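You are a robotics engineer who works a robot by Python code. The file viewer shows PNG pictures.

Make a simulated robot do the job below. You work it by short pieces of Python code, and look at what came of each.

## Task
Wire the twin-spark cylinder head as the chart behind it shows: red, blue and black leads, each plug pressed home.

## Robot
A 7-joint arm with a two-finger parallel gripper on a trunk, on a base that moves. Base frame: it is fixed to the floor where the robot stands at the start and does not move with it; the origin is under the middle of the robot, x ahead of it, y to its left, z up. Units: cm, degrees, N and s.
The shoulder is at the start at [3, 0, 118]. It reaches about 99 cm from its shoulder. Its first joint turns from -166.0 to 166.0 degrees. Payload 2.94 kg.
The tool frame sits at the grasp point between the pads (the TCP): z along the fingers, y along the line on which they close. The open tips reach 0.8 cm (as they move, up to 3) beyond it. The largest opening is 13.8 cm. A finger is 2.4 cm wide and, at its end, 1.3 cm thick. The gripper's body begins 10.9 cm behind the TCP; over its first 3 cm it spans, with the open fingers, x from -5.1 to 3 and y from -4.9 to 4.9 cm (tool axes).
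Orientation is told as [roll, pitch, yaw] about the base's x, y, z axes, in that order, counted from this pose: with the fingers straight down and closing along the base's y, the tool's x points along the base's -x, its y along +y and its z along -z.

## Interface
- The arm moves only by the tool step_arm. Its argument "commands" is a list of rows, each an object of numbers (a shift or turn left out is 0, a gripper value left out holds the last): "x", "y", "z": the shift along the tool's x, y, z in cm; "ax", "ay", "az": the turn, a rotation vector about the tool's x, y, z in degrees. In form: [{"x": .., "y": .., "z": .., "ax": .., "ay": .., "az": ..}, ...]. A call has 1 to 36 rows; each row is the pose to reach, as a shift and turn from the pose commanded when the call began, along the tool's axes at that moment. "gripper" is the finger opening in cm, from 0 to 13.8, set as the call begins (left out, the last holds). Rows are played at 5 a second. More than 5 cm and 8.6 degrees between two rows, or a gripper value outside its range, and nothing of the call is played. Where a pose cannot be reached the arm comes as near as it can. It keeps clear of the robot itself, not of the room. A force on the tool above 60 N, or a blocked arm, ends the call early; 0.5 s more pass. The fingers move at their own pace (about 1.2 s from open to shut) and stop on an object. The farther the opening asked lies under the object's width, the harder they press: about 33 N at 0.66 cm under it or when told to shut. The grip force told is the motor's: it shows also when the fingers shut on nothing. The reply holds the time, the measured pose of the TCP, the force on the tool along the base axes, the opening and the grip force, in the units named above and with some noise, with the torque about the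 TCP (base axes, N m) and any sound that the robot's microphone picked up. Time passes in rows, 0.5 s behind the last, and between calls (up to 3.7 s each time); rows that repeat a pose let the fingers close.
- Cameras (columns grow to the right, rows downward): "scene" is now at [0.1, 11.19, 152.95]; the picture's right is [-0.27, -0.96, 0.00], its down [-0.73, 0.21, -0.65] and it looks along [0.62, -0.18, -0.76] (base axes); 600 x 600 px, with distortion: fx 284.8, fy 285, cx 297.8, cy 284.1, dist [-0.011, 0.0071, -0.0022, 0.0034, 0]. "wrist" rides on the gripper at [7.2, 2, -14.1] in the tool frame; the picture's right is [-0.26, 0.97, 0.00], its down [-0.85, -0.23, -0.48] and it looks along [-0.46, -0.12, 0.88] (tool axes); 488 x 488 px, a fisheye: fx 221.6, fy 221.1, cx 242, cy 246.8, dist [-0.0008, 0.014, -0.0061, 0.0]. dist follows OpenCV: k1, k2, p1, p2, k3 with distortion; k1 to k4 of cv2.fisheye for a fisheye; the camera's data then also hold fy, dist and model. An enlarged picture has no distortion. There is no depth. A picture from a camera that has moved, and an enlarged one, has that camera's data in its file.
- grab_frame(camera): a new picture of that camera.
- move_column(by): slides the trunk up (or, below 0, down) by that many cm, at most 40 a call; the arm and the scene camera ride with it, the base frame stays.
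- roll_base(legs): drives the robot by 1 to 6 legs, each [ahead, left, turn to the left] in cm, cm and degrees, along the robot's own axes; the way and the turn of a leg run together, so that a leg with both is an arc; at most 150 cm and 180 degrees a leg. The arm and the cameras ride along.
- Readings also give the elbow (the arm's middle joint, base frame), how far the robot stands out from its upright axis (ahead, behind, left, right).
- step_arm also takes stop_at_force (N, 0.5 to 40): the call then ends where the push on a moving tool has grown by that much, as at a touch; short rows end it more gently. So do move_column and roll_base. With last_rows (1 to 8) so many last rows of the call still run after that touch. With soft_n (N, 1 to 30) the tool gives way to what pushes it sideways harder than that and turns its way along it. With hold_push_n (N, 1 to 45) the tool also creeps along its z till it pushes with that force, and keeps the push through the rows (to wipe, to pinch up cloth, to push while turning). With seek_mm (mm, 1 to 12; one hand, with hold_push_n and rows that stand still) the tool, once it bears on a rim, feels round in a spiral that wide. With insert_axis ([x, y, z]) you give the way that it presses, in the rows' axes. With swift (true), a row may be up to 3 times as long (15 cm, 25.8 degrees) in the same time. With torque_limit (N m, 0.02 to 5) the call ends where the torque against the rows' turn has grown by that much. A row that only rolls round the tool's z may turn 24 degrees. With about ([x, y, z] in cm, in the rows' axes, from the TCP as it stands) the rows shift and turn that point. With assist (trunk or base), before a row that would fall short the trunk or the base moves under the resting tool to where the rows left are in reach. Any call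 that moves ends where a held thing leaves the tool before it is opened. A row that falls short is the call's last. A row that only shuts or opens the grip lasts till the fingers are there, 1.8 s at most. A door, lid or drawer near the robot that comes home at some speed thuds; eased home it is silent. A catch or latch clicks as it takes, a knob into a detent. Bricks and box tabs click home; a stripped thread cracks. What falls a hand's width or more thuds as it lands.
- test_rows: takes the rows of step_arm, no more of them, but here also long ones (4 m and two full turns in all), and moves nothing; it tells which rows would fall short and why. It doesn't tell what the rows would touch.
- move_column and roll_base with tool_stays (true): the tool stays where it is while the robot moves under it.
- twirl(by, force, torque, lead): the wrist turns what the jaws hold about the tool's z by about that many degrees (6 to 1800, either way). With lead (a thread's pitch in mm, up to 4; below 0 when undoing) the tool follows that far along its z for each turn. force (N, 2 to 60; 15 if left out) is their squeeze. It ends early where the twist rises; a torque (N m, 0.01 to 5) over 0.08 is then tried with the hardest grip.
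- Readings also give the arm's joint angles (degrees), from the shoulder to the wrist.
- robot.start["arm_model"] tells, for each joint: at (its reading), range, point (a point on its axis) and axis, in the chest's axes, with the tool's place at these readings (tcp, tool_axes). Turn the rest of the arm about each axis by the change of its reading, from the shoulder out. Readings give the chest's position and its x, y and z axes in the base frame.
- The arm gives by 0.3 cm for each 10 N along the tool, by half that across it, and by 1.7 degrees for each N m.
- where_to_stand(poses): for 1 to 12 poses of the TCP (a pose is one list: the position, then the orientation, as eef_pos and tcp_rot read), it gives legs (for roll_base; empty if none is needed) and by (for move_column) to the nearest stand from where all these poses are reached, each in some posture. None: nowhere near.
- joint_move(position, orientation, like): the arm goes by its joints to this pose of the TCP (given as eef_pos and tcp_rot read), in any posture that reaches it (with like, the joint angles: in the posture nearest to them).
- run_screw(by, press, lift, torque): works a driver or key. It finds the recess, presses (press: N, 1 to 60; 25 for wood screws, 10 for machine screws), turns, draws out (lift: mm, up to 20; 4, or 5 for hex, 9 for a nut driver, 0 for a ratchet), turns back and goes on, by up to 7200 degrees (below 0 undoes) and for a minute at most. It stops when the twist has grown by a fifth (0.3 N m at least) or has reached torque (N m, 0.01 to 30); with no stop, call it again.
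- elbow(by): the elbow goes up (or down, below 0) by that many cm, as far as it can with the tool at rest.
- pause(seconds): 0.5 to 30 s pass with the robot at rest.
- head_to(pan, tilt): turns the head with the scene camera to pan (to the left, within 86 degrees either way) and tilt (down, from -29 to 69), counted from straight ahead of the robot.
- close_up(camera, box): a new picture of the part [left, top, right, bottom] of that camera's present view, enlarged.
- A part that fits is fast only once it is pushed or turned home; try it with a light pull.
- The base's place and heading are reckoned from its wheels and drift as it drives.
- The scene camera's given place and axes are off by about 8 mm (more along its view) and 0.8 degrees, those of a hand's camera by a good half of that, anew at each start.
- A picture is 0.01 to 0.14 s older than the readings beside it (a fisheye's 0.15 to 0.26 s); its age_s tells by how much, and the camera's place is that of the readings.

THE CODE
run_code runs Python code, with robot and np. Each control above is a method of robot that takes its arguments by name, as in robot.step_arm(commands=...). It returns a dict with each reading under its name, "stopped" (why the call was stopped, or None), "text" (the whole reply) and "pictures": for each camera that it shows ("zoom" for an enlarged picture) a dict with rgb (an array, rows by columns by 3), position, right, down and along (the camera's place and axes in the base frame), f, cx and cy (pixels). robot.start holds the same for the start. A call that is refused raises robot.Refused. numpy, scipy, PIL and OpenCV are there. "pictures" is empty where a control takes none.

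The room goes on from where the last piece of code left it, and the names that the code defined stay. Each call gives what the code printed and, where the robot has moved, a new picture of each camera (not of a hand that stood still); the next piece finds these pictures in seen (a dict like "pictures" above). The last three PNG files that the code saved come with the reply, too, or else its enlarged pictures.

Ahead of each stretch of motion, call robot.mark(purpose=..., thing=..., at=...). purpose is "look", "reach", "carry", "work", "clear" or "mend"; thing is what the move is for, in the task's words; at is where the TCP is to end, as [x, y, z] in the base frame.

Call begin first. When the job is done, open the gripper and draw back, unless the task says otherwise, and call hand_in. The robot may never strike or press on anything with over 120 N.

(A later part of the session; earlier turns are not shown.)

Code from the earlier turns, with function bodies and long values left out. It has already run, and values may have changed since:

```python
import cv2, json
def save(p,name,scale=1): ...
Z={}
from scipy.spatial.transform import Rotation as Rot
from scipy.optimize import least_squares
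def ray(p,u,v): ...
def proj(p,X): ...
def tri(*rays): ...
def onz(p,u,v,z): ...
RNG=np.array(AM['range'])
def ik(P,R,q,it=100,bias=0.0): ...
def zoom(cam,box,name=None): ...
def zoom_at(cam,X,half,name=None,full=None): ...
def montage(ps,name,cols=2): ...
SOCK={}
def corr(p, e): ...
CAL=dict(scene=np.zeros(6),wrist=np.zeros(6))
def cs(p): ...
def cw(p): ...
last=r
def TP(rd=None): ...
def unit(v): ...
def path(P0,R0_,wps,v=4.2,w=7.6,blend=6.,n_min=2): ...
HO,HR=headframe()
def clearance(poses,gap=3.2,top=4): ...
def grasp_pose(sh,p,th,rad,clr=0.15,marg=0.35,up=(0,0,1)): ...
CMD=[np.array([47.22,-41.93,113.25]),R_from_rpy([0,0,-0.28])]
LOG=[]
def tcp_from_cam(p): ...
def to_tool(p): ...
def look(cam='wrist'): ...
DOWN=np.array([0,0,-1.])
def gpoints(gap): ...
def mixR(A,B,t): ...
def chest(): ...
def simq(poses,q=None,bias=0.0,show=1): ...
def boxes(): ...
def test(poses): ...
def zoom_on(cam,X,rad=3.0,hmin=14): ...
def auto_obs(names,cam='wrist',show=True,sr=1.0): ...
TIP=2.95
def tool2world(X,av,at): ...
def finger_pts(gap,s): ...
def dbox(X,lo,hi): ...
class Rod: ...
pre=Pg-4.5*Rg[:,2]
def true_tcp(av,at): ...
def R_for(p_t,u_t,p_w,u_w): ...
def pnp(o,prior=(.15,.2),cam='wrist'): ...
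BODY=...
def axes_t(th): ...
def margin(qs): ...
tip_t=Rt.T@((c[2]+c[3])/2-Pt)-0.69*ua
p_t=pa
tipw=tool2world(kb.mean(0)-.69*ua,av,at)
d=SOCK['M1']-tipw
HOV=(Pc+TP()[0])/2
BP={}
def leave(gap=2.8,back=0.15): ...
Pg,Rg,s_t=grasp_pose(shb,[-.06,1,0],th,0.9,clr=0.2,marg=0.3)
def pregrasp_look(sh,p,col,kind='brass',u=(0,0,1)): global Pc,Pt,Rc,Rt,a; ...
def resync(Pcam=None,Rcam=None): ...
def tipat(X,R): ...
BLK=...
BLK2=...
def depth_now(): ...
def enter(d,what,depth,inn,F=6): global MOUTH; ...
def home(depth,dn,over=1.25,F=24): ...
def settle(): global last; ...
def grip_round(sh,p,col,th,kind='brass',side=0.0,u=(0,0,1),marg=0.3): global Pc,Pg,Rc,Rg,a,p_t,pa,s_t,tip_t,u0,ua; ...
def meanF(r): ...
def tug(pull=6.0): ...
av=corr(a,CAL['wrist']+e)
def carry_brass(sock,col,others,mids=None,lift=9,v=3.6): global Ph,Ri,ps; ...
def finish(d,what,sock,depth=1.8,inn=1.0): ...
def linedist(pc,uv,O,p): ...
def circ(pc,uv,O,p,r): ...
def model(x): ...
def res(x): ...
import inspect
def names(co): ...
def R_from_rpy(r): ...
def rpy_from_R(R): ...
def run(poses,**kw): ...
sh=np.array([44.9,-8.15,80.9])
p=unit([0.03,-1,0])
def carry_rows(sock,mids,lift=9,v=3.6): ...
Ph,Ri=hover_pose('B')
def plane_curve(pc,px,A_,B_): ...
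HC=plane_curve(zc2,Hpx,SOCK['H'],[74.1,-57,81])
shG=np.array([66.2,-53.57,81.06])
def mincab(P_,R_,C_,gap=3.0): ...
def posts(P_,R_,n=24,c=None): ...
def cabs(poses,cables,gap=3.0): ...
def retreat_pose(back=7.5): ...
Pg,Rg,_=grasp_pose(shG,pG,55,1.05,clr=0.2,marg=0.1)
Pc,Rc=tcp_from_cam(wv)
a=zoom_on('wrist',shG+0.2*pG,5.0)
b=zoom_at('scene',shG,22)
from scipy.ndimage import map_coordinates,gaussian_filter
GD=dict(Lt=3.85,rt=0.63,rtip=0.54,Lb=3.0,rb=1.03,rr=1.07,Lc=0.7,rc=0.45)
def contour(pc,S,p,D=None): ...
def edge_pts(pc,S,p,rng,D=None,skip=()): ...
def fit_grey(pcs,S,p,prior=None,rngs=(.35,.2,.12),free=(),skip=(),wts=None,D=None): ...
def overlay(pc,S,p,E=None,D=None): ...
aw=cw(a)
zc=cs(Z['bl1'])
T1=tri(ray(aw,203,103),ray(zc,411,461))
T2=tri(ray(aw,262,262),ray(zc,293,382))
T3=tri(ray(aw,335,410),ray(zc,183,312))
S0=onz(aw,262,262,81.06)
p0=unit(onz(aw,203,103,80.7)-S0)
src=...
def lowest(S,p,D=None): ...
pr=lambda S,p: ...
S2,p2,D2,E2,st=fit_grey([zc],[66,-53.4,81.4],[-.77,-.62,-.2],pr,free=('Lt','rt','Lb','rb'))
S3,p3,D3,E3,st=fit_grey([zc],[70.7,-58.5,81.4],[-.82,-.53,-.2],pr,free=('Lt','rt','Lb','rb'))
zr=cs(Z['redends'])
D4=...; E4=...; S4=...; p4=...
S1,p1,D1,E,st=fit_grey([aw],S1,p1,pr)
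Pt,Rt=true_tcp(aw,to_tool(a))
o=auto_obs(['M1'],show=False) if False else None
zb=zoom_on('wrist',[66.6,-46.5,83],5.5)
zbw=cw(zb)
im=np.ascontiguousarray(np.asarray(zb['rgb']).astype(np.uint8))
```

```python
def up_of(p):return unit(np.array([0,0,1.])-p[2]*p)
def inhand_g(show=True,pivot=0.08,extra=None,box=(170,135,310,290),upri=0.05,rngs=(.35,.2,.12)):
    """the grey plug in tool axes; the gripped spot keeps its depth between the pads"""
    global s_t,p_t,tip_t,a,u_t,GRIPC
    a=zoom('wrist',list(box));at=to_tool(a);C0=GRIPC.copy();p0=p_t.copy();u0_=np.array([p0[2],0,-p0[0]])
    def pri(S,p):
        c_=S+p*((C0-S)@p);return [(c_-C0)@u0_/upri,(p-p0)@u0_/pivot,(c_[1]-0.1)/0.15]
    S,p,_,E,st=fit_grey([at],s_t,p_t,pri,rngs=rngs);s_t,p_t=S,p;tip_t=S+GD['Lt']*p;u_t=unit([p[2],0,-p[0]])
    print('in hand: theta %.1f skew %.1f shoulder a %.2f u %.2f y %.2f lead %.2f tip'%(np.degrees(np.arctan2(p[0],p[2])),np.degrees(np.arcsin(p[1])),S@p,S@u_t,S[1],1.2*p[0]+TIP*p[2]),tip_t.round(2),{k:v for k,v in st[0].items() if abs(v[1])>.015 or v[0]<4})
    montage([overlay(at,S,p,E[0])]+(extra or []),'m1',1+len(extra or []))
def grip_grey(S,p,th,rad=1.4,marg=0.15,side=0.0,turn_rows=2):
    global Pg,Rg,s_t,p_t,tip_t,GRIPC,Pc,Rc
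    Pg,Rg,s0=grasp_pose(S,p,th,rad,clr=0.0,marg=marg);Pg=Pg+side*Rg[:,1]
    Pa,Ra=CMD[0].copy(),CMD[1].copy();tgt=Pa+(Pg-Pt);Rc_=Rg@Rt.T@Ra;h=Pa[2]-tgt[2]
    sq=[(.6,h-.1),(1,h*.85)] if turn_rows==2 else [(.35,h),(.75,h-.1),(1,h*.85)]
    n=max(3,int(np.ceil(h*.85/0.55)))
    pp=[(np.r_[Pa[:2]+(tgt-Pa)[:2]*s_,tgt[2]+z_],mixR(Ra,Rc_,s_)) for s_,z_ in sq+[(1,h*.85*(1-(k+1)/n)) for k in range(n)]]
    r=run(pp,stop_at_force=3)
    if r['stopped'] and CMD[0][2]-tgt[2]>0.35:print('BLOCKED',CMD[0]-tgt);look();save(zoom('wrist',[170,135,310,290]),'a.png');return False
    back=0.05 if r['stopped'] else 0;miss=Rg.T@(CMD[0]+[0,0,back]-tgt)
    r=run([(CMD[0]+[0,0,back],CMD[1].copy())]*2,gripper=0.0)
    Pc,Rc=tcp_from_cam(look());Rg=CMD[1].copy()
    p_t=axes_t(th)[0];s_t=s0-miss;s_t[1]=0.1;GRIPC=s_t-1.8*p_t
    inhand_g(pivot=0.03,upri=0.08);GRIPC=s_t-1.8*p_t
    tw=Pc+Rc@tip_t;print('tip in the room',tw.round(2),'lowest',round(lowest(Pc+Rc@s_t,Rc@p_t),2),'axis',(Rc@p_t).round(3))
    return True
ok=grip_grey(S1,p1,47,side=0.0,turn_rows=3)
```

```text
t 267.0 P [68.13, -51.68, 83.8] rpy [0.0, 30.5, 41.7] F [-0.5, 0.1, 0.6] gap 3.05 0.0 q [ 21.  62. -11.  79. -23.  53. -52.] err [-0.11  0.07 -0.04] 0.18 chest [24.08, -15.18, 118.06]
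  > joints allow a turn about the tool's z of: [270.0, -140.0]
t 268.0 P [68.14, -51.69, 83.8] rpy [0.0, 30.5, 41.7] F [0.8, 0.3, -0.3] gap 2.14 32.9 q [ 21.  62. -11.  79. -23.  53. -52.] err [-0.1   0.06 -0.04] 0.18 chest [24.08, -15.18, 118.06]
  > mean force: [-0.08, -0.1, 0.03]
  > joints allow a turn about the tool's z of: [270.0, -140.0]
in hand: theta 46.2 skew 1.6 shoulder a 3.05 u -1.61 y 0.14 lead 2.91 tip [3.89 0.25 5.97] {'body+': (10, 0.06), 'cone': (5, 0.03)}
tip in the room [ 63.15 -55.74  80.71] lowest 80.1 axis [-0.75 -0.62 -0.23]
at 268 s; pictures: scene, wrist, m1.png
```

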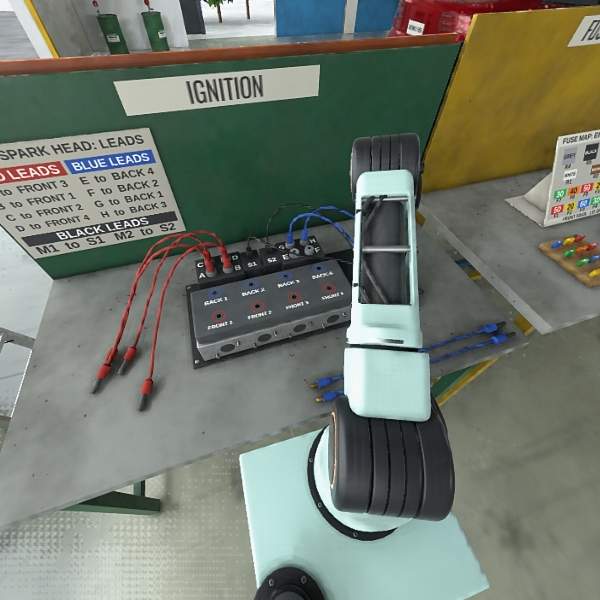

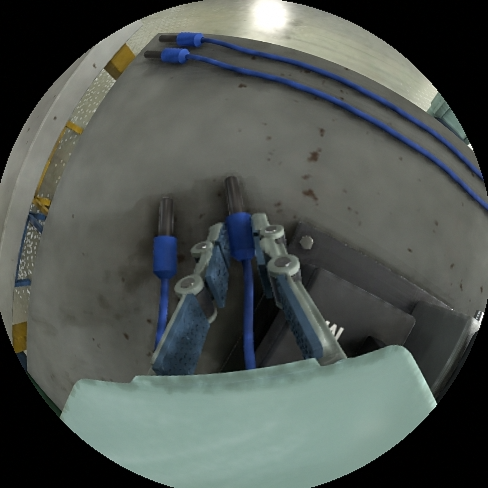

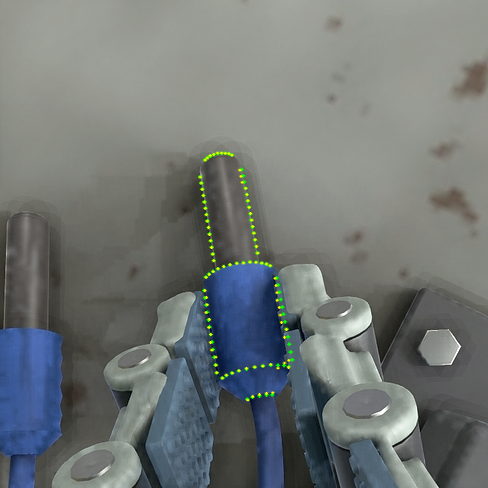

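```python
exec(inspect.getsource(inhand_g).replace("pri,rngs=rngs)","pri,rngs=rngs,skip=('body+',))"))
inhand_g(pivot=0.03,upri=0.08);GRIPC=s_t-1.8*p_t
def azv(az):return np.array([np.cos(np.radians(az)),np.sin(np.radians(az)),0])
def hover_g(sock,az,h=1.7):
    Ri_=R_for(p_t,u_t,DOWN,azv(az));return SOCK[sock]+[0,0,h]-Ri_@tip_t,Ri_
def plan_grey(sock,az,mids,lift=5,v=3.4,cables=None,h=1.7,show=0,lift_t=0.0,w=7.0):
    global Ph,Ri
    Ph,Ri=hover_g(sock,az,h);Pa,Ra=CMD[0].copy(),CMD[1].copy()
    soft=[(Pa+[0,0,z_],Ra) for z_ in(.3,.9,1.9)] if Pa[2]<86 else [];Ps=soft[-1][0] if soft else Pa
    wps=([(Pa+[0,0,lift],mixR(Ra,Ri,lift_t))] if lift else [])+[tipat(m_[0],mixR(Ra,Ri,m_[1]) if len(m_)==2 else Rot.from_rotvec(np.radians(m_[2])).as_matrix()@mixR(Ra,Ri,m_[1])) for m_ in mids]+[(Ph,Ri)]
    pp=soft+path(Ps,Ra,wps,v=v,w=w);fin=[(Ph-[0,0,z_],Ri) for z_ in(h+2,h+3.9)];qs=simq(pp+fin,show=show)
    print(len(pp),'rows',margin(qs),'hover q',qs[-3].round(),'end q',qs[-1].round(),clearance(pp[4:],2.1,3))
    tips=np.array([P_+R_@tip_t for P_,R_ in pp]);print('tip over things',min((round(min(dbox(((t_-HO)@HR)[None],lo,hi) for lo,hi in boxes().values()),1),i) for i,t_ in enumerate(tips) if 3<i<len(pp)-2))
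    if cables:print(cabs(pp[3:]+fin,cables,2.1))
    return pp
ps=plan_grey('B1',176,[((60,-44,96),.3),((62,-21,102),.68),((72,0,100),.97)],cables=dict(BLK=BLK,BLK2=BLK2,H=HC),show=3);test(ps)
```

```text
in hand: theta 46.3 skew 1.3 shoulder a 3.05 u -1.63 y 0.15 lead 2.91 tip [3.9  0.24 5.98] {'cone': (5, 0.03)}
0 [ 68. -52.  84.] [ 21.  62. -11.  79. -23.  54. -53.] 0.0 elbow [ 58. -28. 132.]
3 [ 68. -52.  87.] [ 21.  59. -11.  80. -23.  56. -54.] 0.0 elbow [ 57. -27. 134.]
6 [ 66. -47.  94.] [ 21.  41.  -9.  96. -19.  50. -52.] 0.0 elbow [ 51. -25. 143.]
9 [ 64. -41. 101.] [ 22.  22.  -7. 113. -11.  44. -49.] 0.0 elbow [ 43. -22. 150.]
12 [ 64. -32. 105.] [ 19.   7.  -3. 127.  -3.  36. -41.] 0.0 elbow [ 34. -18. 153.]
15 [ 63. -23. 108.] [ 14.  -6.   2. 138.   1.  28. -27.] 0.0 elbow [ 27. -15. 154.]
18 [ 66. -13. 108.] [ 16.  -9.  22. 144.  -9.  16.   7.] 0.0 elbow [ 25. -13. 154.]
21 [ 69.  -4. 107.] [ 67. -15.  88. 142. -49.   5.  72.] 0.0 elbow [ 27.  -5. 153.]
24 [ 73.   2. 103.] [ 83. -38. 108. 136. -38.  -8.  83.] 0.0 elbow [ 28.   8. 146.]
27 [74.  3. 97.] [ 88. -53. 115. 134. -31. -17.  88.] 0.0 elbow [ 30.  14. 139.]
28 [74.  3. 96.] [ 89. -57. 117. 134. -28. -19.  88.] 0.0 elbow [ 30.  16. 137.]
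27 rows (array([ 75.,  27.,  30.,   3., 115.,  59.,  84.]), np.float64(28.0)) hover q [ 87. -45. 112. 134. -35. -11.  86.] end q [ 89. -57. 117. 134. -28. -19.  88.] [((2.9, 1), ('finger', 'module')), ((5.6, 0), ('finger', 'plate')), ((5.7, 22), ('finger', 'head'))]
tip over things (np.float64(3.9), 24)
{'BLK': (3.7, 0), 'BLK2': (4.4, 0), 'H': (1.4, 0)}
TEST: every row is in reach
at 268 s; pictures: scene, wrist, m1.png
```

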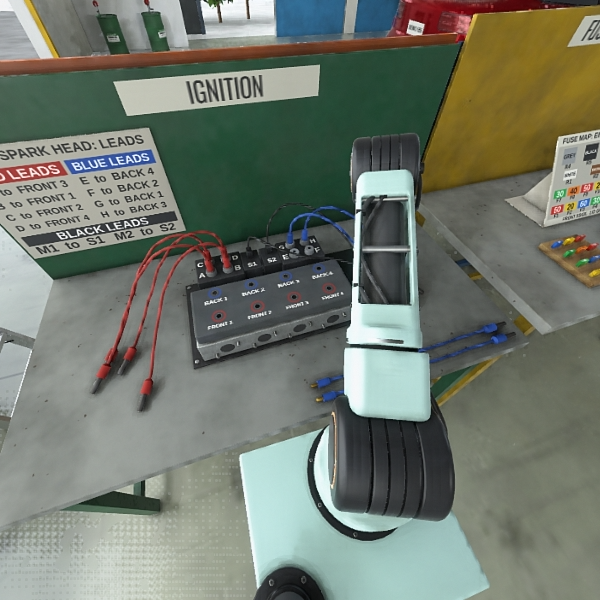

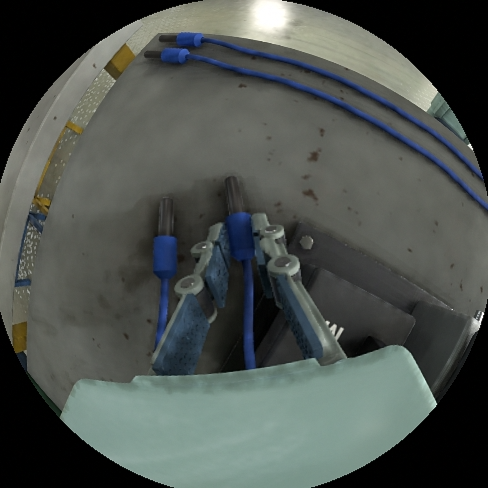

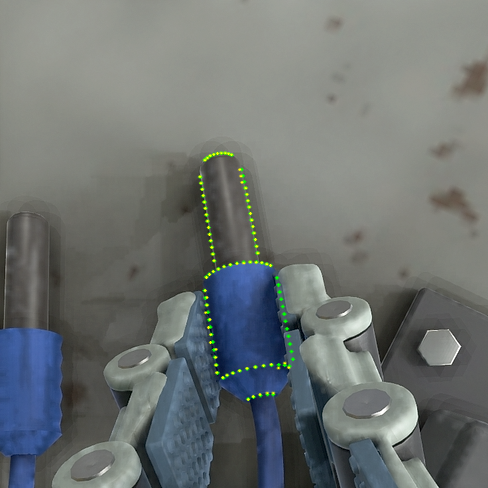

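```python
def fastq(pp,q):
    c,A=chest();out=[];em=0
    for P_,R_ in pp:
        q,e=ik(A.T@(P_-c),A.T@R_,q,12);out.append(q);em=max(em,e)
    return np.array(out),em
def segd(X,C_):
    C_=np.asarray(C_,float);A_=C_[:-1];d_=C_[1:]-A_;t=np.clip(((X[:,None]-A_)*d_).sum(2)/(d_*d_).sum(1),0,1)
    return np.linalg.norm(X[:,None]-A_-t[...,None]*d_,axis=2).min()-.35
def boxd(X):
    B_=boxes();lo=np.array([b_[0] for b_ in B_.values()],float);hi=np.array([b_[1] for b_ in B_.values()],float);Y=((X-HO)@HR)[:,None]
    d_=np.maximum(lo-Y,Y-hi);return (np.linalg.norm(np.maximum(d_,0),axis=2)+np.minimum(d_.max(2),0)).min()
def optimise(make,x0,sig,cables,gap,held=None,want=None,iters=160,need=2.5,skip=(3,2),extra=None,seed=0,cneed=1.5):
    """make(x) -> rows; least joint travel with margins and clearance"""
    rs=np.random.RandomState(seed);G_=np.r_[finger_pts(gap,1)[::7],finger_pts(gap,-1)[::7],BODY[::3],gpoints(gap)['cam'],gpoints(gap)['finger']]
    if held is not None:G_=np.r_[G_,held]
    qs0=np.array(last['joint angles'],float)
    def cost(x,info=False):
        pp=make(x);q,em=fastq(pp,qs0);dq=np.abs(np.diff(np.r_[[qs0],q],axis=0));m=np.minimum(q-RNG[:,0],RNG[:,1]-q).min(0)
        c_=dq.sum()+10*len(pp)+20*np.maximum(10-m,0).sum()+10*np.maximum(dq.max(1)-14,0).sum()+200*max(em-.1,0)+4*np.maximum(10-q[:,1],0).sum()+(0 if want is None else np.abs(q[-1]-want).sum())
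        bd=[];cd=[]
        for P_,R_ in pp[skip[0]:len(pp)-skip[1]]:
            X=G_@R_.T+P_;bd.append(boxd(X));cd.append(min([segd(X,C_) for C_ in cables.values()]+[9]))
        c_+=60*np.maximum(need-np.array(bd),0).sum()+40*np.maximum(cneed-np.array(cd),0).sum()+(extra(pp) if extra else 0)
        if info:print('cost',round(c_),'rows',len(pp),'margins',m.round(),'max step',dq.max().round(),'q2 min',q[:,1].min().round(),'end q',q[-1].round(),'box',round(min(bd),1),'cable',round(min(cd),1))
        return c_
    x=np.array(x0,float);sig=np.array(sig,float);cb=cost(x)
    for k in range(iters):
        y=x+sig*rs.randn(len(x))*(rs.rand(len(x))<.4)*(1-.7*k/iters);cy=cost(y)
        if cy<cb:x,cb=y,cy
    cost(x,True);print(x.round(2).tolist());return make(x),x
def grey_maker(sock,n,lift=4.5,h=1.7,v=3.5):
    Pa,Ra=CMD[0].copy(),CMD[1].copy();soft=[(Pa+[0,0,z_],Ra) for z_ in(.3,.9,1.9)] if Pa[2]<86 else [];Ps=soft[-1][0] if soft else Pa
    def make(x):
        Ph_,Ri_=hover_g(sock,x[0],h)
        wps=([(Pa+[0,0,lift],Ra)] if lift else [])+[tipat(m_[:3],Rot.from_rotvec(np.radians([m_[4],m_[5],0])).as_matrix()@mixR(Ra,Ri_,np.clip(m_[3],0,1))) for m_ in np.reshape(x[1:],(n,6))]+[(Ph_+[0,0,2.5],Ri_,1.2),(Ph_,Ri_)]
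        return soft+path(Ps,Ra,wps,v=v,w=7.0)
    return make
import time;t0=time.time()
held=np.array([tip_t-p_t*k for k in range(7)])
ps,x_=optimise(grey_maker('B1',2),[176,61,-42,96,.3,0,0,67,-16,98,.62,0,0],[5]+[2,3,1.5,.07,6,6]*2,dict(BLK=BLK,BLK2=BLK2),2.1,held,skip=(4,2),iters=120);print(time.time()-t0)
_=simq(ps,show=3)
```

```text
cost 645 rows 25 margins [143.  56. 125.   7. 139.  59. 118.] max step 11.0 q2 min 12.0 end q [ -3.  20.  22. 140.  24. -27. -23.] box 2.6 cable 1.6
[197.23, 60.79, -46.77, 95.84, 0.23, -6.27, -2.24, 69.75, -19.33, 95.11, 0.61, -1.36, 8.16]
14.293384313583374
0 [ 68. -52.  84.] [ 21.  62. -11.  79. -23.  54. -53.] 0.0 elbow [ 58. -28. 132.]
3 [ 68. -52.  87.] [ 21.  59. -11.  80. -23.  56. -54.] 0.0 elbow [ 57. -27. 134.]
6 [ 66. -47.  95.] [ 19.  40. -10.  99. -21.  48. -51.] 0.0 elbow [ 51. -24. 144.]
9 [ 66. -40. 100.] [ 17.  25.  -8. 111. -17.  44. -48.] 0.0 elbow [ 44. -21. 149.]
12 [ 68. -31. 101.] [ 14.  20.  -3. 115.  -8.  42. -42.] 0.0 elbow [ 42. -19. 151.]
15 [ 71. -21. 102.] [ 10.  18.   2. 118.   0.  37. -36.] 0.0 elbow [ 41. -18. 151.]
18 [ 73. -11. 102.] [  6.  13.   9. 127.  10.  19. -31.] 0.0 elbow [ 39. -16. 152.]
21 [ 74.  -1. 103.] [  1.  13.  19. 138.  22. -11. -27.] 0.0 elbow [ 38. -14. 152.]
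24 [ 74.   2. 101.] [ -3.  20.  22. 140.  24. -27. -23.] 0.0 elbow [ 42. -13. 151.]
at 268 s; pictures: none, as the robot has not moved
```

```python
def hover_grey(sock,others,pivot=0.06):
    global o,Pc,Rc,d,HOV,av,tipw,b
    Pc,Rc=tcp_from_cam(look());HOV=(Pc+TP()[0])/2
    o=auto_obs([sock]+others,show=True,sr=0.8)
    look('scene');b=zoom_at('scene',SOCK[sock]+[0,0,2],16);bb=cv2.resize(np.asarray(b['rgb']).astype(np.uint8),(488,488),interpolation=cv2.INTER_AREA)
    inhand_g(pivot=pivot,extra=[bb],upri=0.03)
    e=pnp(o);av=corr(a,CAL['wrist']+e);tipw=tool2world(tip_t,av,to_tool(a));d=SOCK[sock]-tipw
    print('d',d,'plug axis',(true_tcp(av,to_tool(a))[1]@p_t).round(3),'scene px of tip',proj(cs(b),tipw)*488/600)
def go_grey(pp,sock,col,others):
    global Ph,Ri
    Ph,Ri=pp[-1]
    if not test(pp):return False
    robot.mark(purpose='carry',thing='%s lead, grey plug to %s'%(col,sock.replace('B','BACK ').replace('F','FRONT ')),at=[float(x) for x in Ph-[0,0,5.6]])
    r=run(pp)
    if r['stopped']:return False
    hover_grey(sock,others);return True
ok=go_grey(ps,'B1','blue',['F1','F2','B2'])
```

```text
TEST: every row is in reach
t 273.5 P [74.53, 2.67, 101.21] rpy [-1.8, -46.1, 18.1] F [-0.2, 0.9, -0.4] gap 2.14 32.4 q [ -7.  20.  19. 139.  24. -26. -22.] err [0.09 0.37 0.06] 0.46 chest [24.08, -15.17, 118.07]
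  > joints allow a turn about the tool's z of: [290.0, -300.0]
B1 87 [-0.1  -0.04]; F1 91 [-0.05 -0.04]; F2 98 [-0.04  0.  ]; B2 85 [-0.08  0.02]; 
in hand: theta 46.8 skew 1.2 shoulder a 3.04 u -1.65 y 0.16 lead 2.89 tip [3.92 0.24 5.95] {}
view err [ 0.04  0.05 -0.02 -0.04 -0.03  0.03] res 0.2
d [ 0.08 -0.22 -1.72] plug axis [-0.01 -0.   -1.  ] scene px of tip [166.34 231.12]
at 273 s; pictures: scene, wrist, obs.png, m1.png
```

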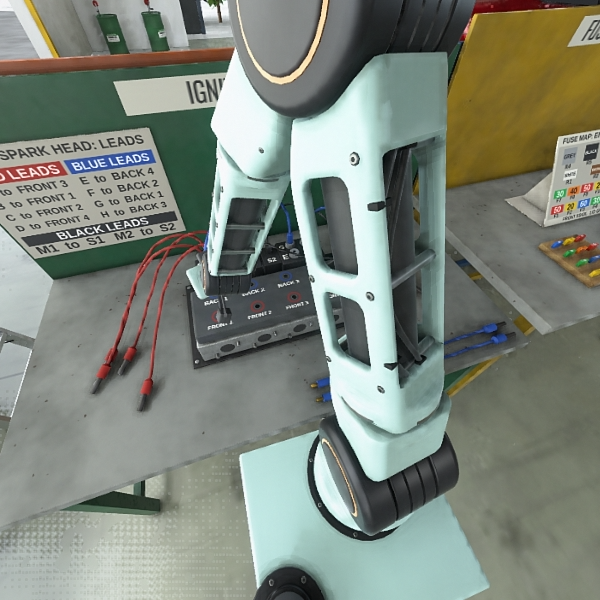

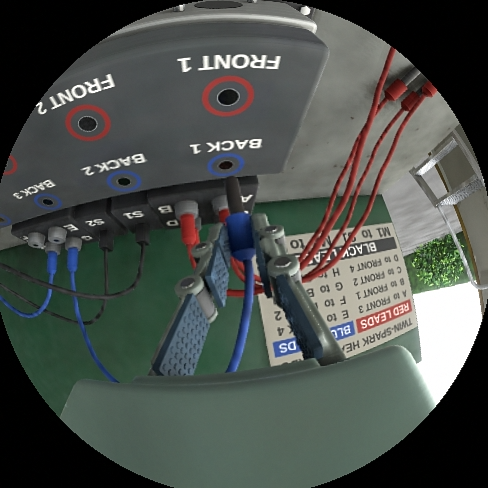

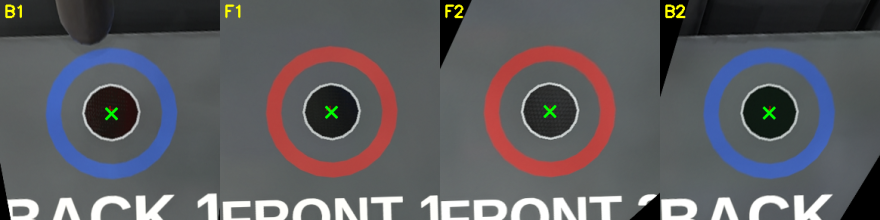

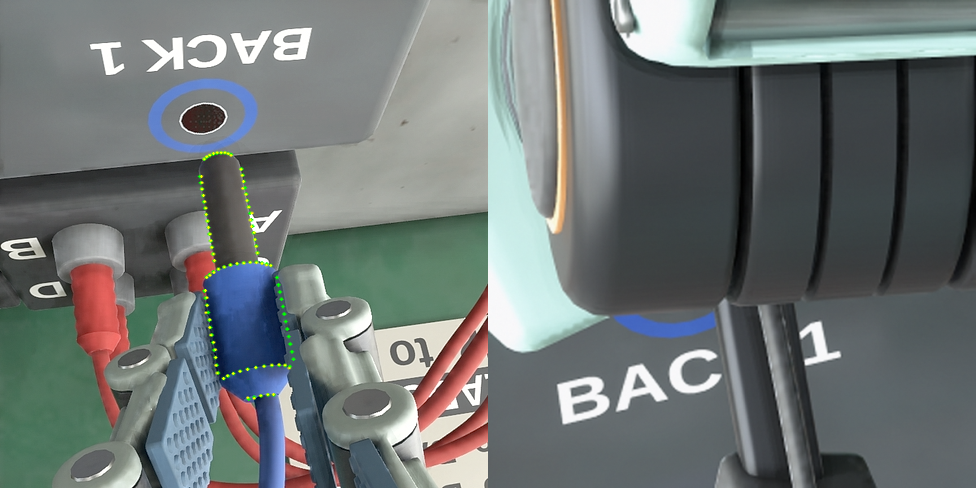

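```python
dn=enter(np.array(d),'blue lead from G into BACK 1',3.9,2.8,F=8)
look();save(zoom('wrist',[170,135,310,290]),'a.png')
```

```text
t 275.4 P [74.56, 2.27, 99.62] rpy [-1.9, -46.4, 18.2] F [0.5, -0.2, 0.3] gap 2.14 32.8 q [ -6.  23.  19. 140.  21. -30. -20.] err [0.03 0.19 0.  ] 0.42 chest [24.08, -15.18, 118.06]
  > joints allow a turn about the tool's z of: [290.0, -300.0]
  > stopped in row 7: the force on the tool changed by as much as was asked; the commanded pose now lies on the row's line, as far along as the tool got
  STOPPED stopped in row 7: the force on the tool changed by as much as was asked; the commanded pose now lies on the row's line, as far along as the tool got
in by -0.13
at 275 s; pictures: scene, wrist, a.png
```

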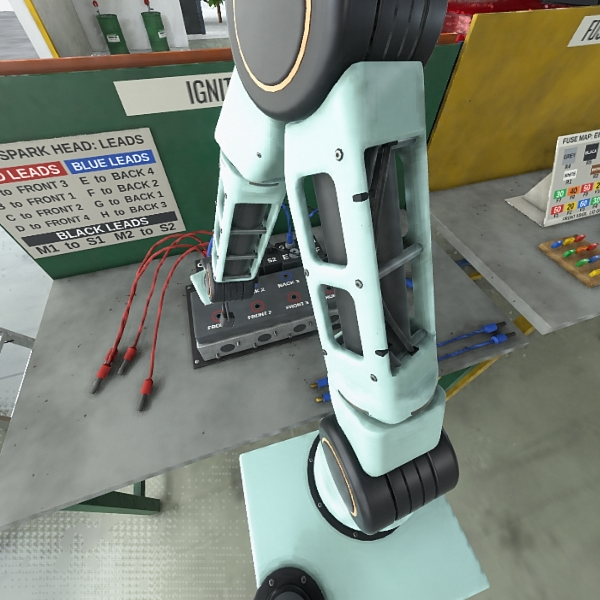

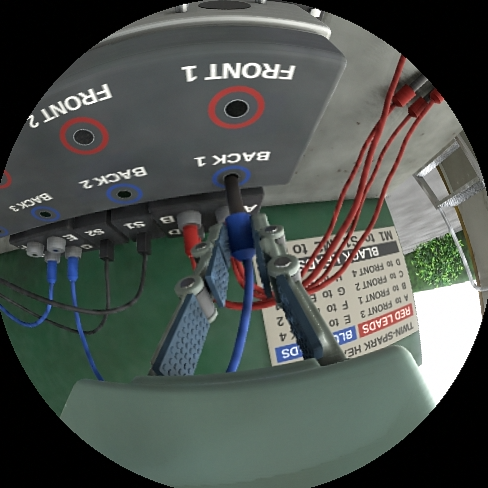

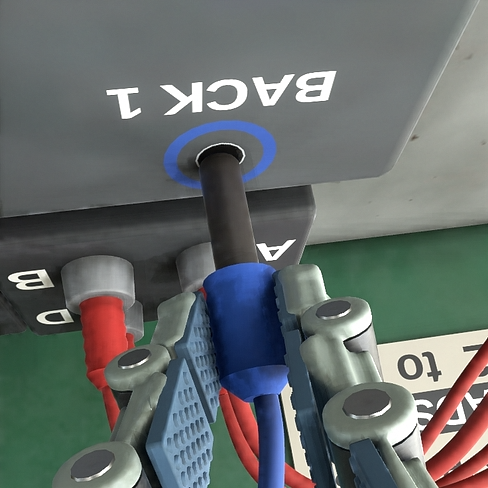

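```python
def mouth_view(sock,half=16,name='m0'):
    global zm
    look();full=seen['wrist'];uv=proj(to_tool(full),tip_t);zm=zoom('wrist',[uv[0]-half,uv[1]-half,uv[0]+half,uv[1]+half])
    zt=to_tool(zm);im=np.ascontiguousarray(np.clip(255*(np.asarray(zm['rgb'])/255.)**0.6,0,255).astype(np.uint8))
    montage([im,overlay(zt,s_t,p_t)],name);return zt
zt=mouth_view('B1'); print(last['wrist_force'],last['ft_torque']); print(LOG[-1][2]['text'])
```

```text
[0.5, -0.2, 0.3] [0.03, -0.07, 0.0]
clock: 275.4
eef_pos: [74.56, 2.27, 99.62]
tcp_rot: [-1.9, -46.4, 18.2]
wrist_force: [0.5, -0.2, 0.3]
ft_torque: [0.03, -0.07, 0.0]
finger_gap: 2.14
finger_force: 32.8
joint angles: [-5.8, 22.8, 19.0, 139.6, 21.3, -30.1, -20.5]
elbow: [43.96, -12.48, 150.34]
joints allow a turn about the tool's z of: [290.0, -300.0]
trunk travel left (down, up): [-40.2, 5.2]
robot x, y, heading: [24.25, -14.88, -0.3]
stands out: [53.9, 28.3, 28.3, 28.3]
chest position: [24.08, -15.18, 118.06]
chest axes: [[1.0, -0.0053, 0.0001], [0.0053, 1.0, 0.0], [-0.0001, 0.0, 1.0]]
head pan, tilt: [-15.9, 49.6]
stopped in row 7: the force on the tool changed by as much as was asked; the commanded pose now lies on the row's line, as far along as the tool got
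at 275 s; pictures: m0.png
```

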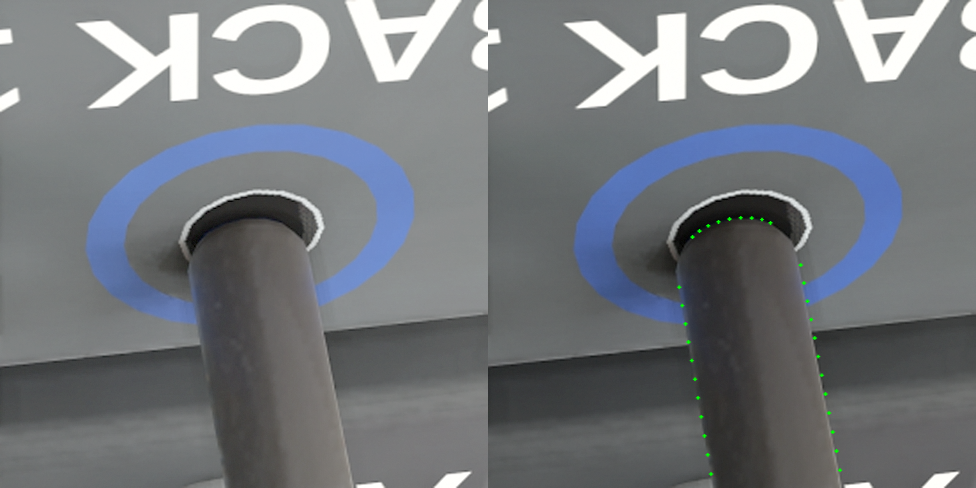

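```python
def slide_in(az,toward,right,inn,F=8):
    Pa,Ra=CMD[0].copy(),CMD[1].copy();e1=azv(az);e2=unit(Ra[:,1]*[1,1,0])
    pp=[(Pa+e1*toward*s_+e2*right-[0,0,z_],Ra) for s_,z_ in[(.45,.04),(.85,.14),(1.1,.26),(1.1,.4),(1,.6)]+[(1,z_) for z_ in np.arange(.95,inn+.01,.45)]]
    r=run(pp,stop_at_force=F);dn=depth_now();print('in by',round(dn,2));return dn
dn=slide_in(197,0.19,0.05,2.8)
zt=mouth_view('B1',24)
```

```text
t 278.1 P [74.17, 2.19, 97.18] rpy [-1.7, -46.5, 18.2] F [1.0, 2.5, -0.5] gap 2.14 32.9 q [ -6.  27.  19. 140.  19. -34. -19.] err [-0.16  0.12  0.  ] 0.37 chest [24.09, -15.15, 118.06]
  > joints allow a turn about the tool's z of: [290.0, -290.0]
  > stopped in row 10: the force on the tool changed by as much as was asked; the commanded pose now lies on the row's line, as far along as the tool got
  STOPPED stopped in row 10: the force on the tool changed by as much as was asked; the commanded pose now lies on the row's line, as far along as the tool got
in by 2.26
at 278 s; pictures: scene, wrist, m0.png
```

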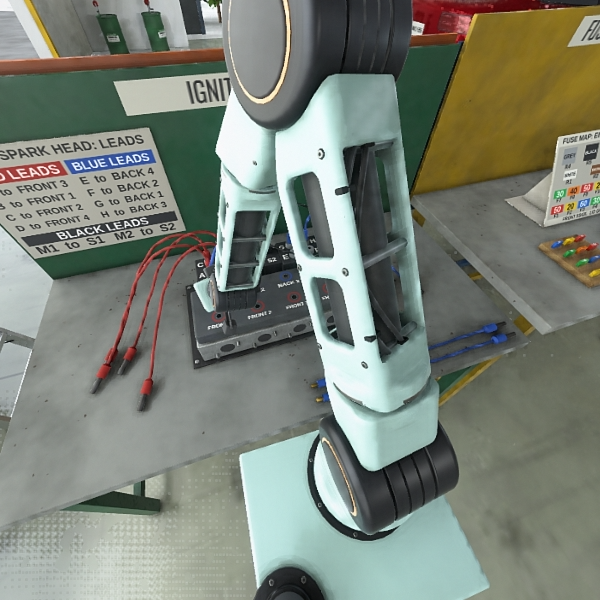

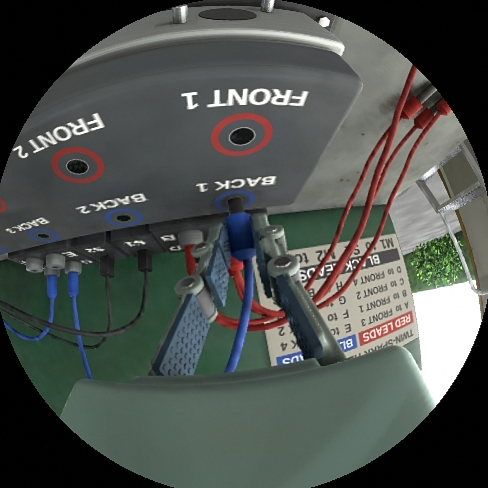

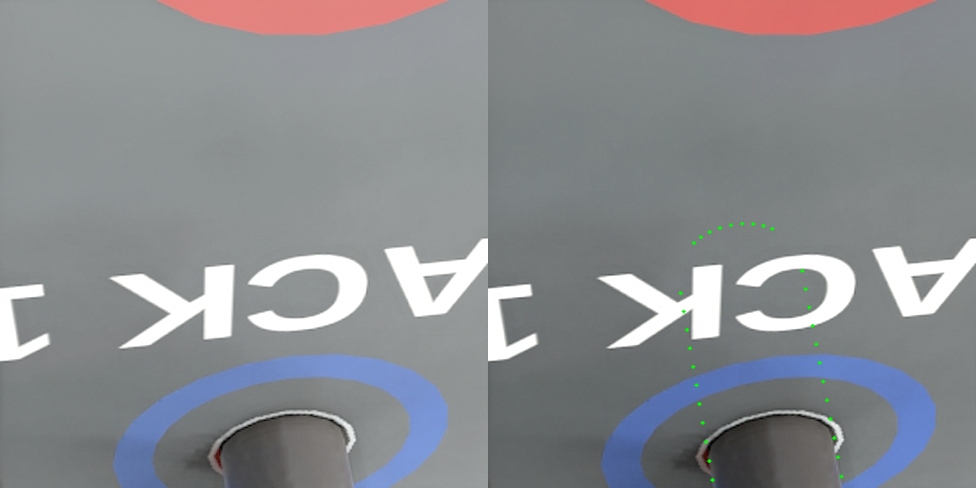

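```python
sn,dn=home(3.9,dn)
if sn:print(tug())
look();look('scene');Z['done_B1']=zoom('wrist',[195,175,285,265]);Z['scn_B1']=zoom_at('scene',SOCK['B1']+[0,0,1.5],16);montage([Z['done_B1'],Z['scn_B1']],'m0')
```

```text
t 280.9 P [74.36, 2.25, 95.58] rpy [-1.9, -46.8, 18.5] F [-0.9, 0.9, 3.5] gap 2.14 33.2 q [ -6.  31.  19. 140.  18. -38. -19.] err [0.03 0.18 0.14] 0.54 chest [24.05, -15.17, 118.05]
  > joints allow a turn about the tool's z of: [290.0, -290.0]
  > heard: snap
  > stopped in row 10: the force on the tool changed by as much as was asked; the commanded pose now lies on the row's line, as far along as the tool got
  STOPPED stopped in row 10: the force on the tool changed by as much as was asked; the commanded pose now lies on the row's line, as far along as the tool got
in by 3.94 of 3.9
t 281.7 P [74.41, 2.31, 95.61] rpy [-1.9, -46.0, 18.4] F [2.0, 2.9, -4.2] gap 2.14 33.0 q [ -6.  30.  19. 139.  18. -36. -19.] err [ 0.08  0.24 -0.2 ] 0.34 chest [24.12, -15.14, 118.06]
  > mean force: [1.4, 2.22, -3.8]
  > joints allow a turn about the tool's z of: [290.0, -290.0]
pull -3.8 rose 0.03
True
at 282 s; pictures: scene, wrist, m0.png
```

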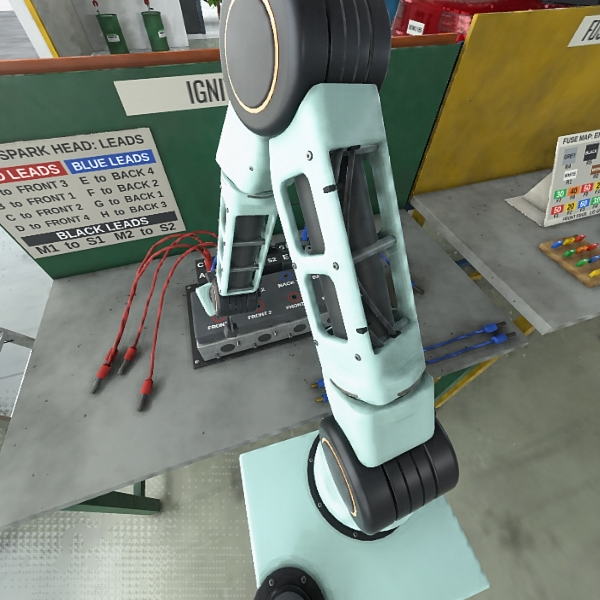

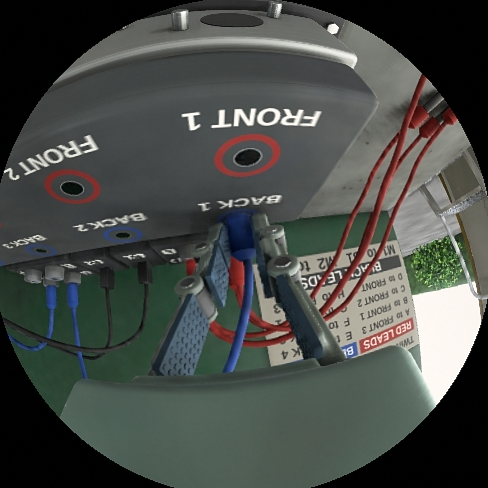

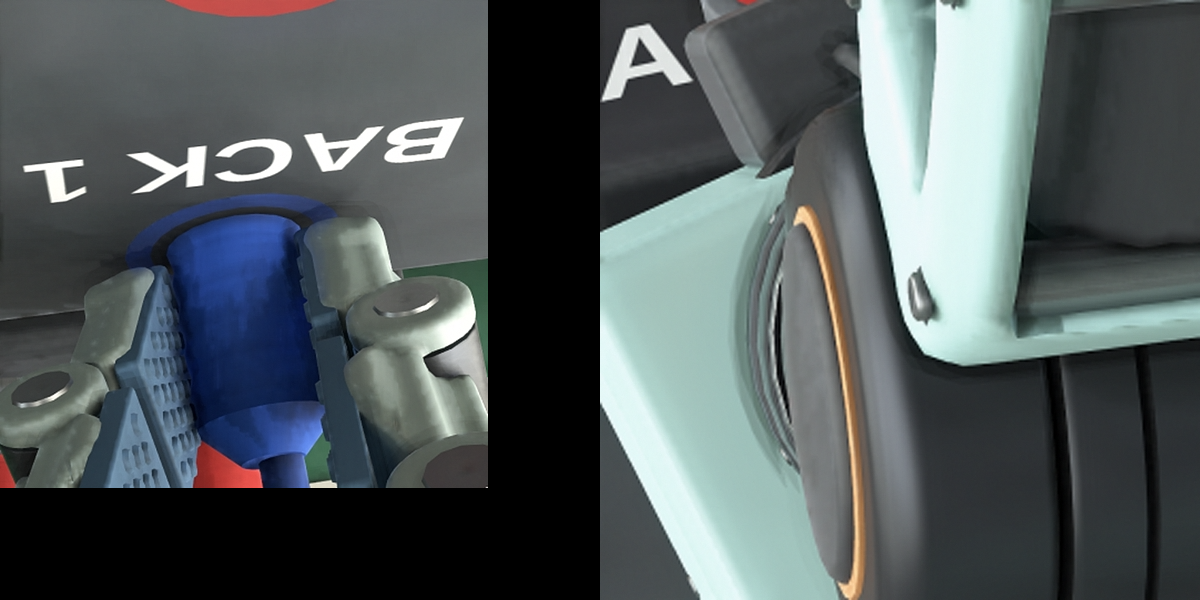

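```python
def seated_check(sock,others):
    o_=auto_obs(others,show=False,sr=0.8);e=pnp(o_);a_=zoom('wrist',[170,135,310,290]);av_=corr(a_,CAL['wrist']+e);at_=to_tool(a_);Pt_,Rt_=true_tcp(av_,at_)
    St=Rt_.T@(SOCK[sock]-Pt_);pt=Rt_.T@DOWN
    S_,p_,_,E_,st=fit_grey([at_],s_t,p_t,lambda S,p:list((p-pt)/.004)+[(S-s_t)@u_t/.3],skip=('tube','tip','body+'))
    f_=lambda X:np.round([X@p_t,X[1],X@u_t],2)
    print('true shoulder (a,y,u)',f_(St),'hover estimate',f_(s_t),'fit now',f_(S_),'true axis',np.degrees([np.arctan2(pt[0],pt[2]),np.arcsin(pt[1])]).round(1),'est',np.degrees([np.arctan2(p_t[0],p_t[2]),np.arcsin(p_t[1])]).round(1))
    montage([overlay(at_,St,pt),overlay(at_,s_t,p_t)],'m0')
seated_check('B1',['F1','F2','B2','F3','B3'])
```

```text
F1 87 [ 0.04 -0.06]; F2 91 [ 0.04 -0.06]; B2 75 [ 0.02 -0.04]; F3 out; B3 70 [-0.02  0.02]; 
view err [ 0.07 -0.02 -0.03 -0.03 -0.05 -0.04] res 0.3
true shoulder (a,y,u) [ 3.04  0.12 -1.74] hover estimate [ 3.04  0.16 -1.65] fit now [ 3.04  0.15 -1.7 ] true axis [46.2  1.2] est [46.8  1.2]
at 282 s; pictures: m0.png
```

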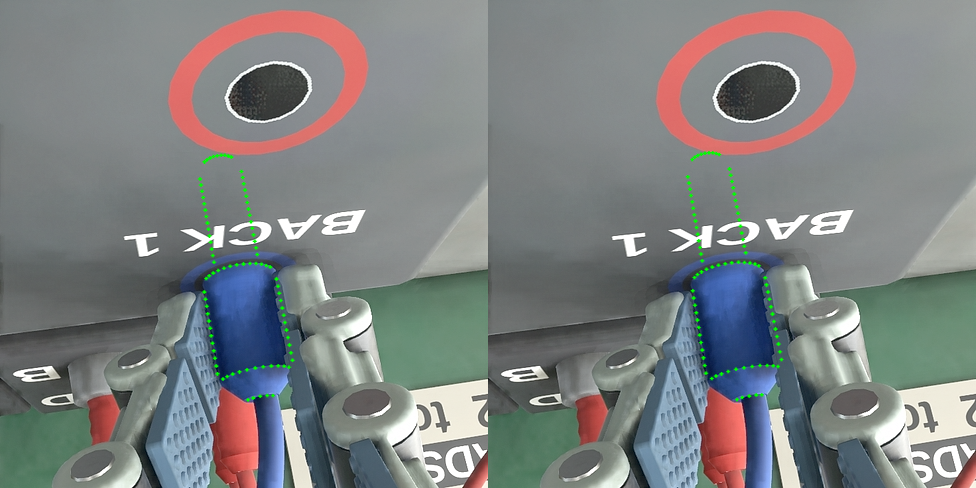

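```python
exec(inspect.getsource(hover_grey).replace("tool2world(tip_t,","tool2world(tip_t-0.12*u_t+0.04*p_t-np.array([0,.03,0]),"))
def arch(t_,h_,endz=0.0):
    A_=SOCK[t_]+[0,0,3.6];B_=(SOCK[h_] if isinstance(h_,str) else np.array(h_))+[0,0,endz]
    pts=[A_,A_+[0,0,8],(A_+B_)/2+[0,0,19],B_+[0,0,11],B_]
    rd=Rod(pts,Lg=13,mp=20);rd.end=np.array([B_+[0,0,1.8],B_]);rd.mu=0
    for k in range(4):rd.step(A_,[0,0,1.],it=400)
    return np.r_[[A_-[0,0,3.6]],[A_],rd.X[1::2]]
CAB=dict(BLK=np.array(BLK),BLK2=np.array(BLK2),H=HC,G=arch('G','B1'));print(CAB['G'].round(1))
def free_maker(pre,post,n,v=4.0,w=7.2):
    Pa,Ra=CMD[0].copy(),CMD[1].copy();R1=pre[-1][1] if pre else Ra;R2=post[0][1]
    def make(x):
        return path(Pa,Ra,list(pre)+[(m_[:3],Rot.from_rotvec(np.radians([m_[4],m_[5],0])).as_matrix()@mixR(R1,R2,np.clip(m_[3],0,1))) for m_ in np.reshape(x,(n,6))]+list(post),v=v,w=w)
    return make
print(BP['b3'],BP['b4'])
im=np.ascontiguousarray(np.asarray(seen['wrist']['rgb']).astype(np.uint8))
for X in CAB['G']:cv2.circle(im,tuple(int(x) for x in proj(cw(seen['wrist']),X)),2,(0,255,0),-1)
montage([im],'m0',1)
sh=np.array([48.69,-17.84,80.9]);p=unit([-0.03,1,0]);Pg,Rg,_=grasp_pose(sh,p,36,0.9,clr=0.2,marg=0.15);Pg=Pg+0.08*Rg[:,1]
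pre=[(CMD[0]-4.2*CMD[1][:,2]+[0,0,.8],Rot.from_rotvec(np.radians(8)*np.cross(-CMD[1][:,2]*[1,1,0],[0,0,1])/0.72).as_matrix()@CMD[1],2.0)]
post=[(Pg+[.5,0,9],Rg),(Pg+[0,0,2.3],Rg)]
ps,x_=optimise(free_maker(pre,post,1),[60,-8,101,.5,0,10],[2,3,2,.08,7,7],CAB,3.0,want=np.array([43,58,5,115,45,55,10]),skip=(3,2),iters=100)
_=simq(ps,show=2)
```

```text
[[ 89.1 -21.9  93.5]
 [ 89.1 -21.9  97.1]
 [ 89.  -21.6 101.1]
 [ 88.5 -20.7 104.9]
 [ 87.5 -18.8 108.3]
 [ 86.1 -16.2 111. ]
 [ 84.4 -13.  112.6]
 [ 82.5  -9.5 113. ]
 [ 80.7  -6.  112.2]
 [ 79.   -2.9 110.2]
 [ 77.7  -0.4 107.4]
 [ 76.8   1.3 103.9]
 [ 76.3   2.3 100.1]
 [ 76.    2.7  96.1]
 [ 75.9   2.9  92.5]]
Traceback (most recent call last):
  File "code155", line 14, in <module>
    print(BP['b3'],BP['b4'])
                   ~~^^^^^^
KeyError: 'b4'
at 282 s; pictures: none, as the robot has not moved
```

```python
print(BP)
im=np.ascontiguousarray(np.asarray(seen['wrist']['rgb']).astype(np.uint8))
for X in CAB['G']:cv2.circle(im,tuple(int(x) for x in proj(cw(seen['wrist']),X)),2,(0,255,0),-1)
montage([im],'m0',1)
def unlean(R_,deg):
    hz=unit(-R_[:,2]*[1,1,0]);return Rot.from_rotvec(np.radians(deg)*np.cross(hz,[0,0,1])).as_matrix()@R_
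sh=np.array([48.69,-17.84,80.9]);p=unit([-0.03,1,0]);Pg,Rg,_=grasp_pose(sh,p,36,0.9,clr=0.2,marg=0.15);Pg=Pg+0.08*Rg[:,1]
pre=[(CMD[0]-4.2*CMD[1][:,2]+[0,0,.8],unlean(CMD[1],8),2.0)];print(pre[0][1][:,2],CMD[1][:,2])
post=[(Pg+[.5,0,9],Rg),(Pg+[0,0,2.3],Rg)]
ps,x_=optimise(free_maker(pre,post,1),[60,-8,101,.5,0,10],[2,3,2,.08,7,7],CAB,3.0,want=np.array([43,58,5,115,45,55,10]),skip=(3,2),iters=100)
_=simq(ps,show=2)
```

```text
{'b1': (array([ 57.36, -18.95,  81.  ]), array([-0.09,  1.  ,  0.  ]), array([ 57.2 , -17.16,  81.  ])), 'b2': (array([ 52.38, -17.75,  81.  ]), array([-0.03,  1.  ,  0.  ]), array([ 52.32, -15.96,  81.  ])), 'b3': (array([ 48.69, -17.84,  81.  ]), array([-0.03,  1.  ,  0.  ]), array([ 48.64, -16.05,  81.  ]))}
[ 0.6   0.17 -0.78] [ 0.7   0.2  -0.69]
cost 680 rows 24 margins [121.  63. 129.   7. 121.  51. 148.] max step 12.0 q2 min 13.0 end q [ 43.  55.  -8. 124.  43.  59.  -5.] box 2.8 cable 4.2
[59.29, -10.1, 98.68, 0.57, 6.14, 10.18]
0 [73.  2. 97.] [ -6.  25.  18. 140.  20. -30. -20.] 0.0 elbow [ 45. -12. 149.]
2 [70.  0. 99.] [ -7.  15.  15. 140.  29. -11. -23.] 0.0 elbow [ 40. -13. 152.]
4 [68. -2. 99.] [  0.  13.  17. 139.  31.   2. -18.] 0.0 elbow [ 39. -14. 152.]
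6 [66. -3. 99.] [  6.  13.  17. 137.  34.  14. -15.] 0.0 elbow [ 38. -15. 152.]
8 [64. -5. 99.] [ 10.  13.  14. 135.  36.  25. -12.] 0.0 elbow [ 39. -16. 152.]
10 [62. -7. 99.] [ 14.  15.  11. 133.  37.  36.  -8.] 0.0 elbow [ 40. -18. 152.]
12 [60. -9. 99.] [ 18.  19.   7. 131.  38.  45.  -5.] 0.0 elbow [ 41. -19. 151.]
14 [ 58. -11.  98.] [ 23.  23.   4. 131.  39.  52.  -3.] 0.0 elbow [ 43. -22. 150.]
16 [ 55. -15.  96.] [ 29.  29.  -0. 131.  40.  56.  -3.] 0.0 elbow [ 45. -25. 148.]
18 [ 52. -18.  94.] [ 36.  36.  -5. 130.  40.  61.  -2.] 0.0 elbow [ 46. -29. 145.]
20 [ 50. -21.  91.] [ 41.  44.  -9. 128.  40.  64.  -0.] 0.0 elbow [ 48. -34. 141.]
22 [ 49. -21.  86.] [ 43.  53.  -8. 124.  42.  60.  -4.] 0.0 elbow [ 49. -37. 137.]
23 [ 49. -21.  85.] [ 43.  55.  -8. 124.  43.  59.  -5.] 0.0 elbow [ 50. -37. 136.]
at 282 s; pictures: m0.png
```

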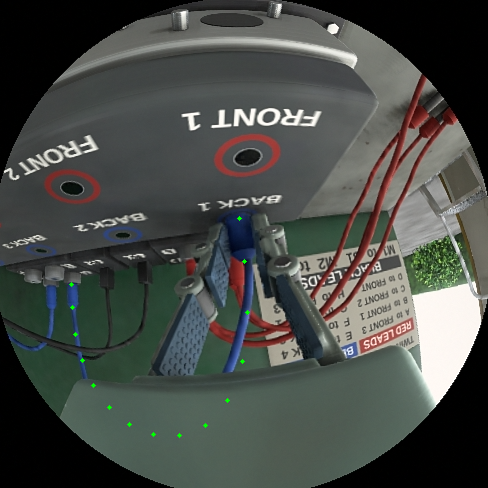

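```python
def release(thing,gap,back=4.8,deg=8,up=0.8):
    robot.mark(purpose='clear',thing=thing,at=[float(x) for x in CMD[0]-back*CMD[1][:,2]+[0,0,up]])
    leave(gap,float(np.clip(-last['wrist_force'][2]/19,0,.5)));resync()
    return [(CMD[0]-back*CMD[1][:,2]+[0,0,up],unlean(CMD[1],deg),1.5)]
pre=release('blue lead plug in BACK 1',2.7)
ps=free_maker(pre,post,1)(x_);qs=simq(ps,show=0);print(margin(qs),clearance(ps[3:],2.7,2))
if test(ps):
    robot.mark(purpose='reach',thing='blue lead plug (for F)',at=[float(x) for x in Pg])
    r=run(ps);f=pregrasp_look(sh,p,'blue')
```

```text
t 282.4 P [74.19, 2.1, 95.55] rpy [-2.0, -46.5, 18.7] F [0.0, 0.1, 0.1] gap 2.71 0.1 q [ -6.  30.  19. 140.  18. -37. -19.] err [-0.14  0.03 -0.04] 0.24 chest [24.08, -15.17, 118.07]
  > joints allow a turn about the tool's z of: [290.0, -290.0]
(array([119.,  63., 128.,   6., 122.,  52., 149.]), np.float64(11.0)) [((2.5, 20), ('finger', 'table')), ((2.9, 4), ('finger', 'head'))]
TEST: every row is in reach
t 287.7 P [48.91, -20.86, 85.33] rpy [-0.4, 54.3, -88.6] F [0.1, 0.4, 0.1] gap 2.71 0.1 q [ 42.  55.  -9. 124.  44.  60.  -5.] err [0.04 0.22 0.13] 0.38 chest [24.08, -15.17, 118.07]
  > joints allow a turn about the tool's z of: [200.0, -260.0]
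[rows 117 61 44 body 1.71 pin 0.755 ] (array([ 48.94, -18.03,  80.9 ]), array([-0.03,  1.  ,  0.  ]), array([ 48.89, -16.23,  80.9 ])) tcp err [-0.01  0.17  0.09] [0.04 0.22 0.13]
at 288 s; pictures: scene, wrist, m1.png
```

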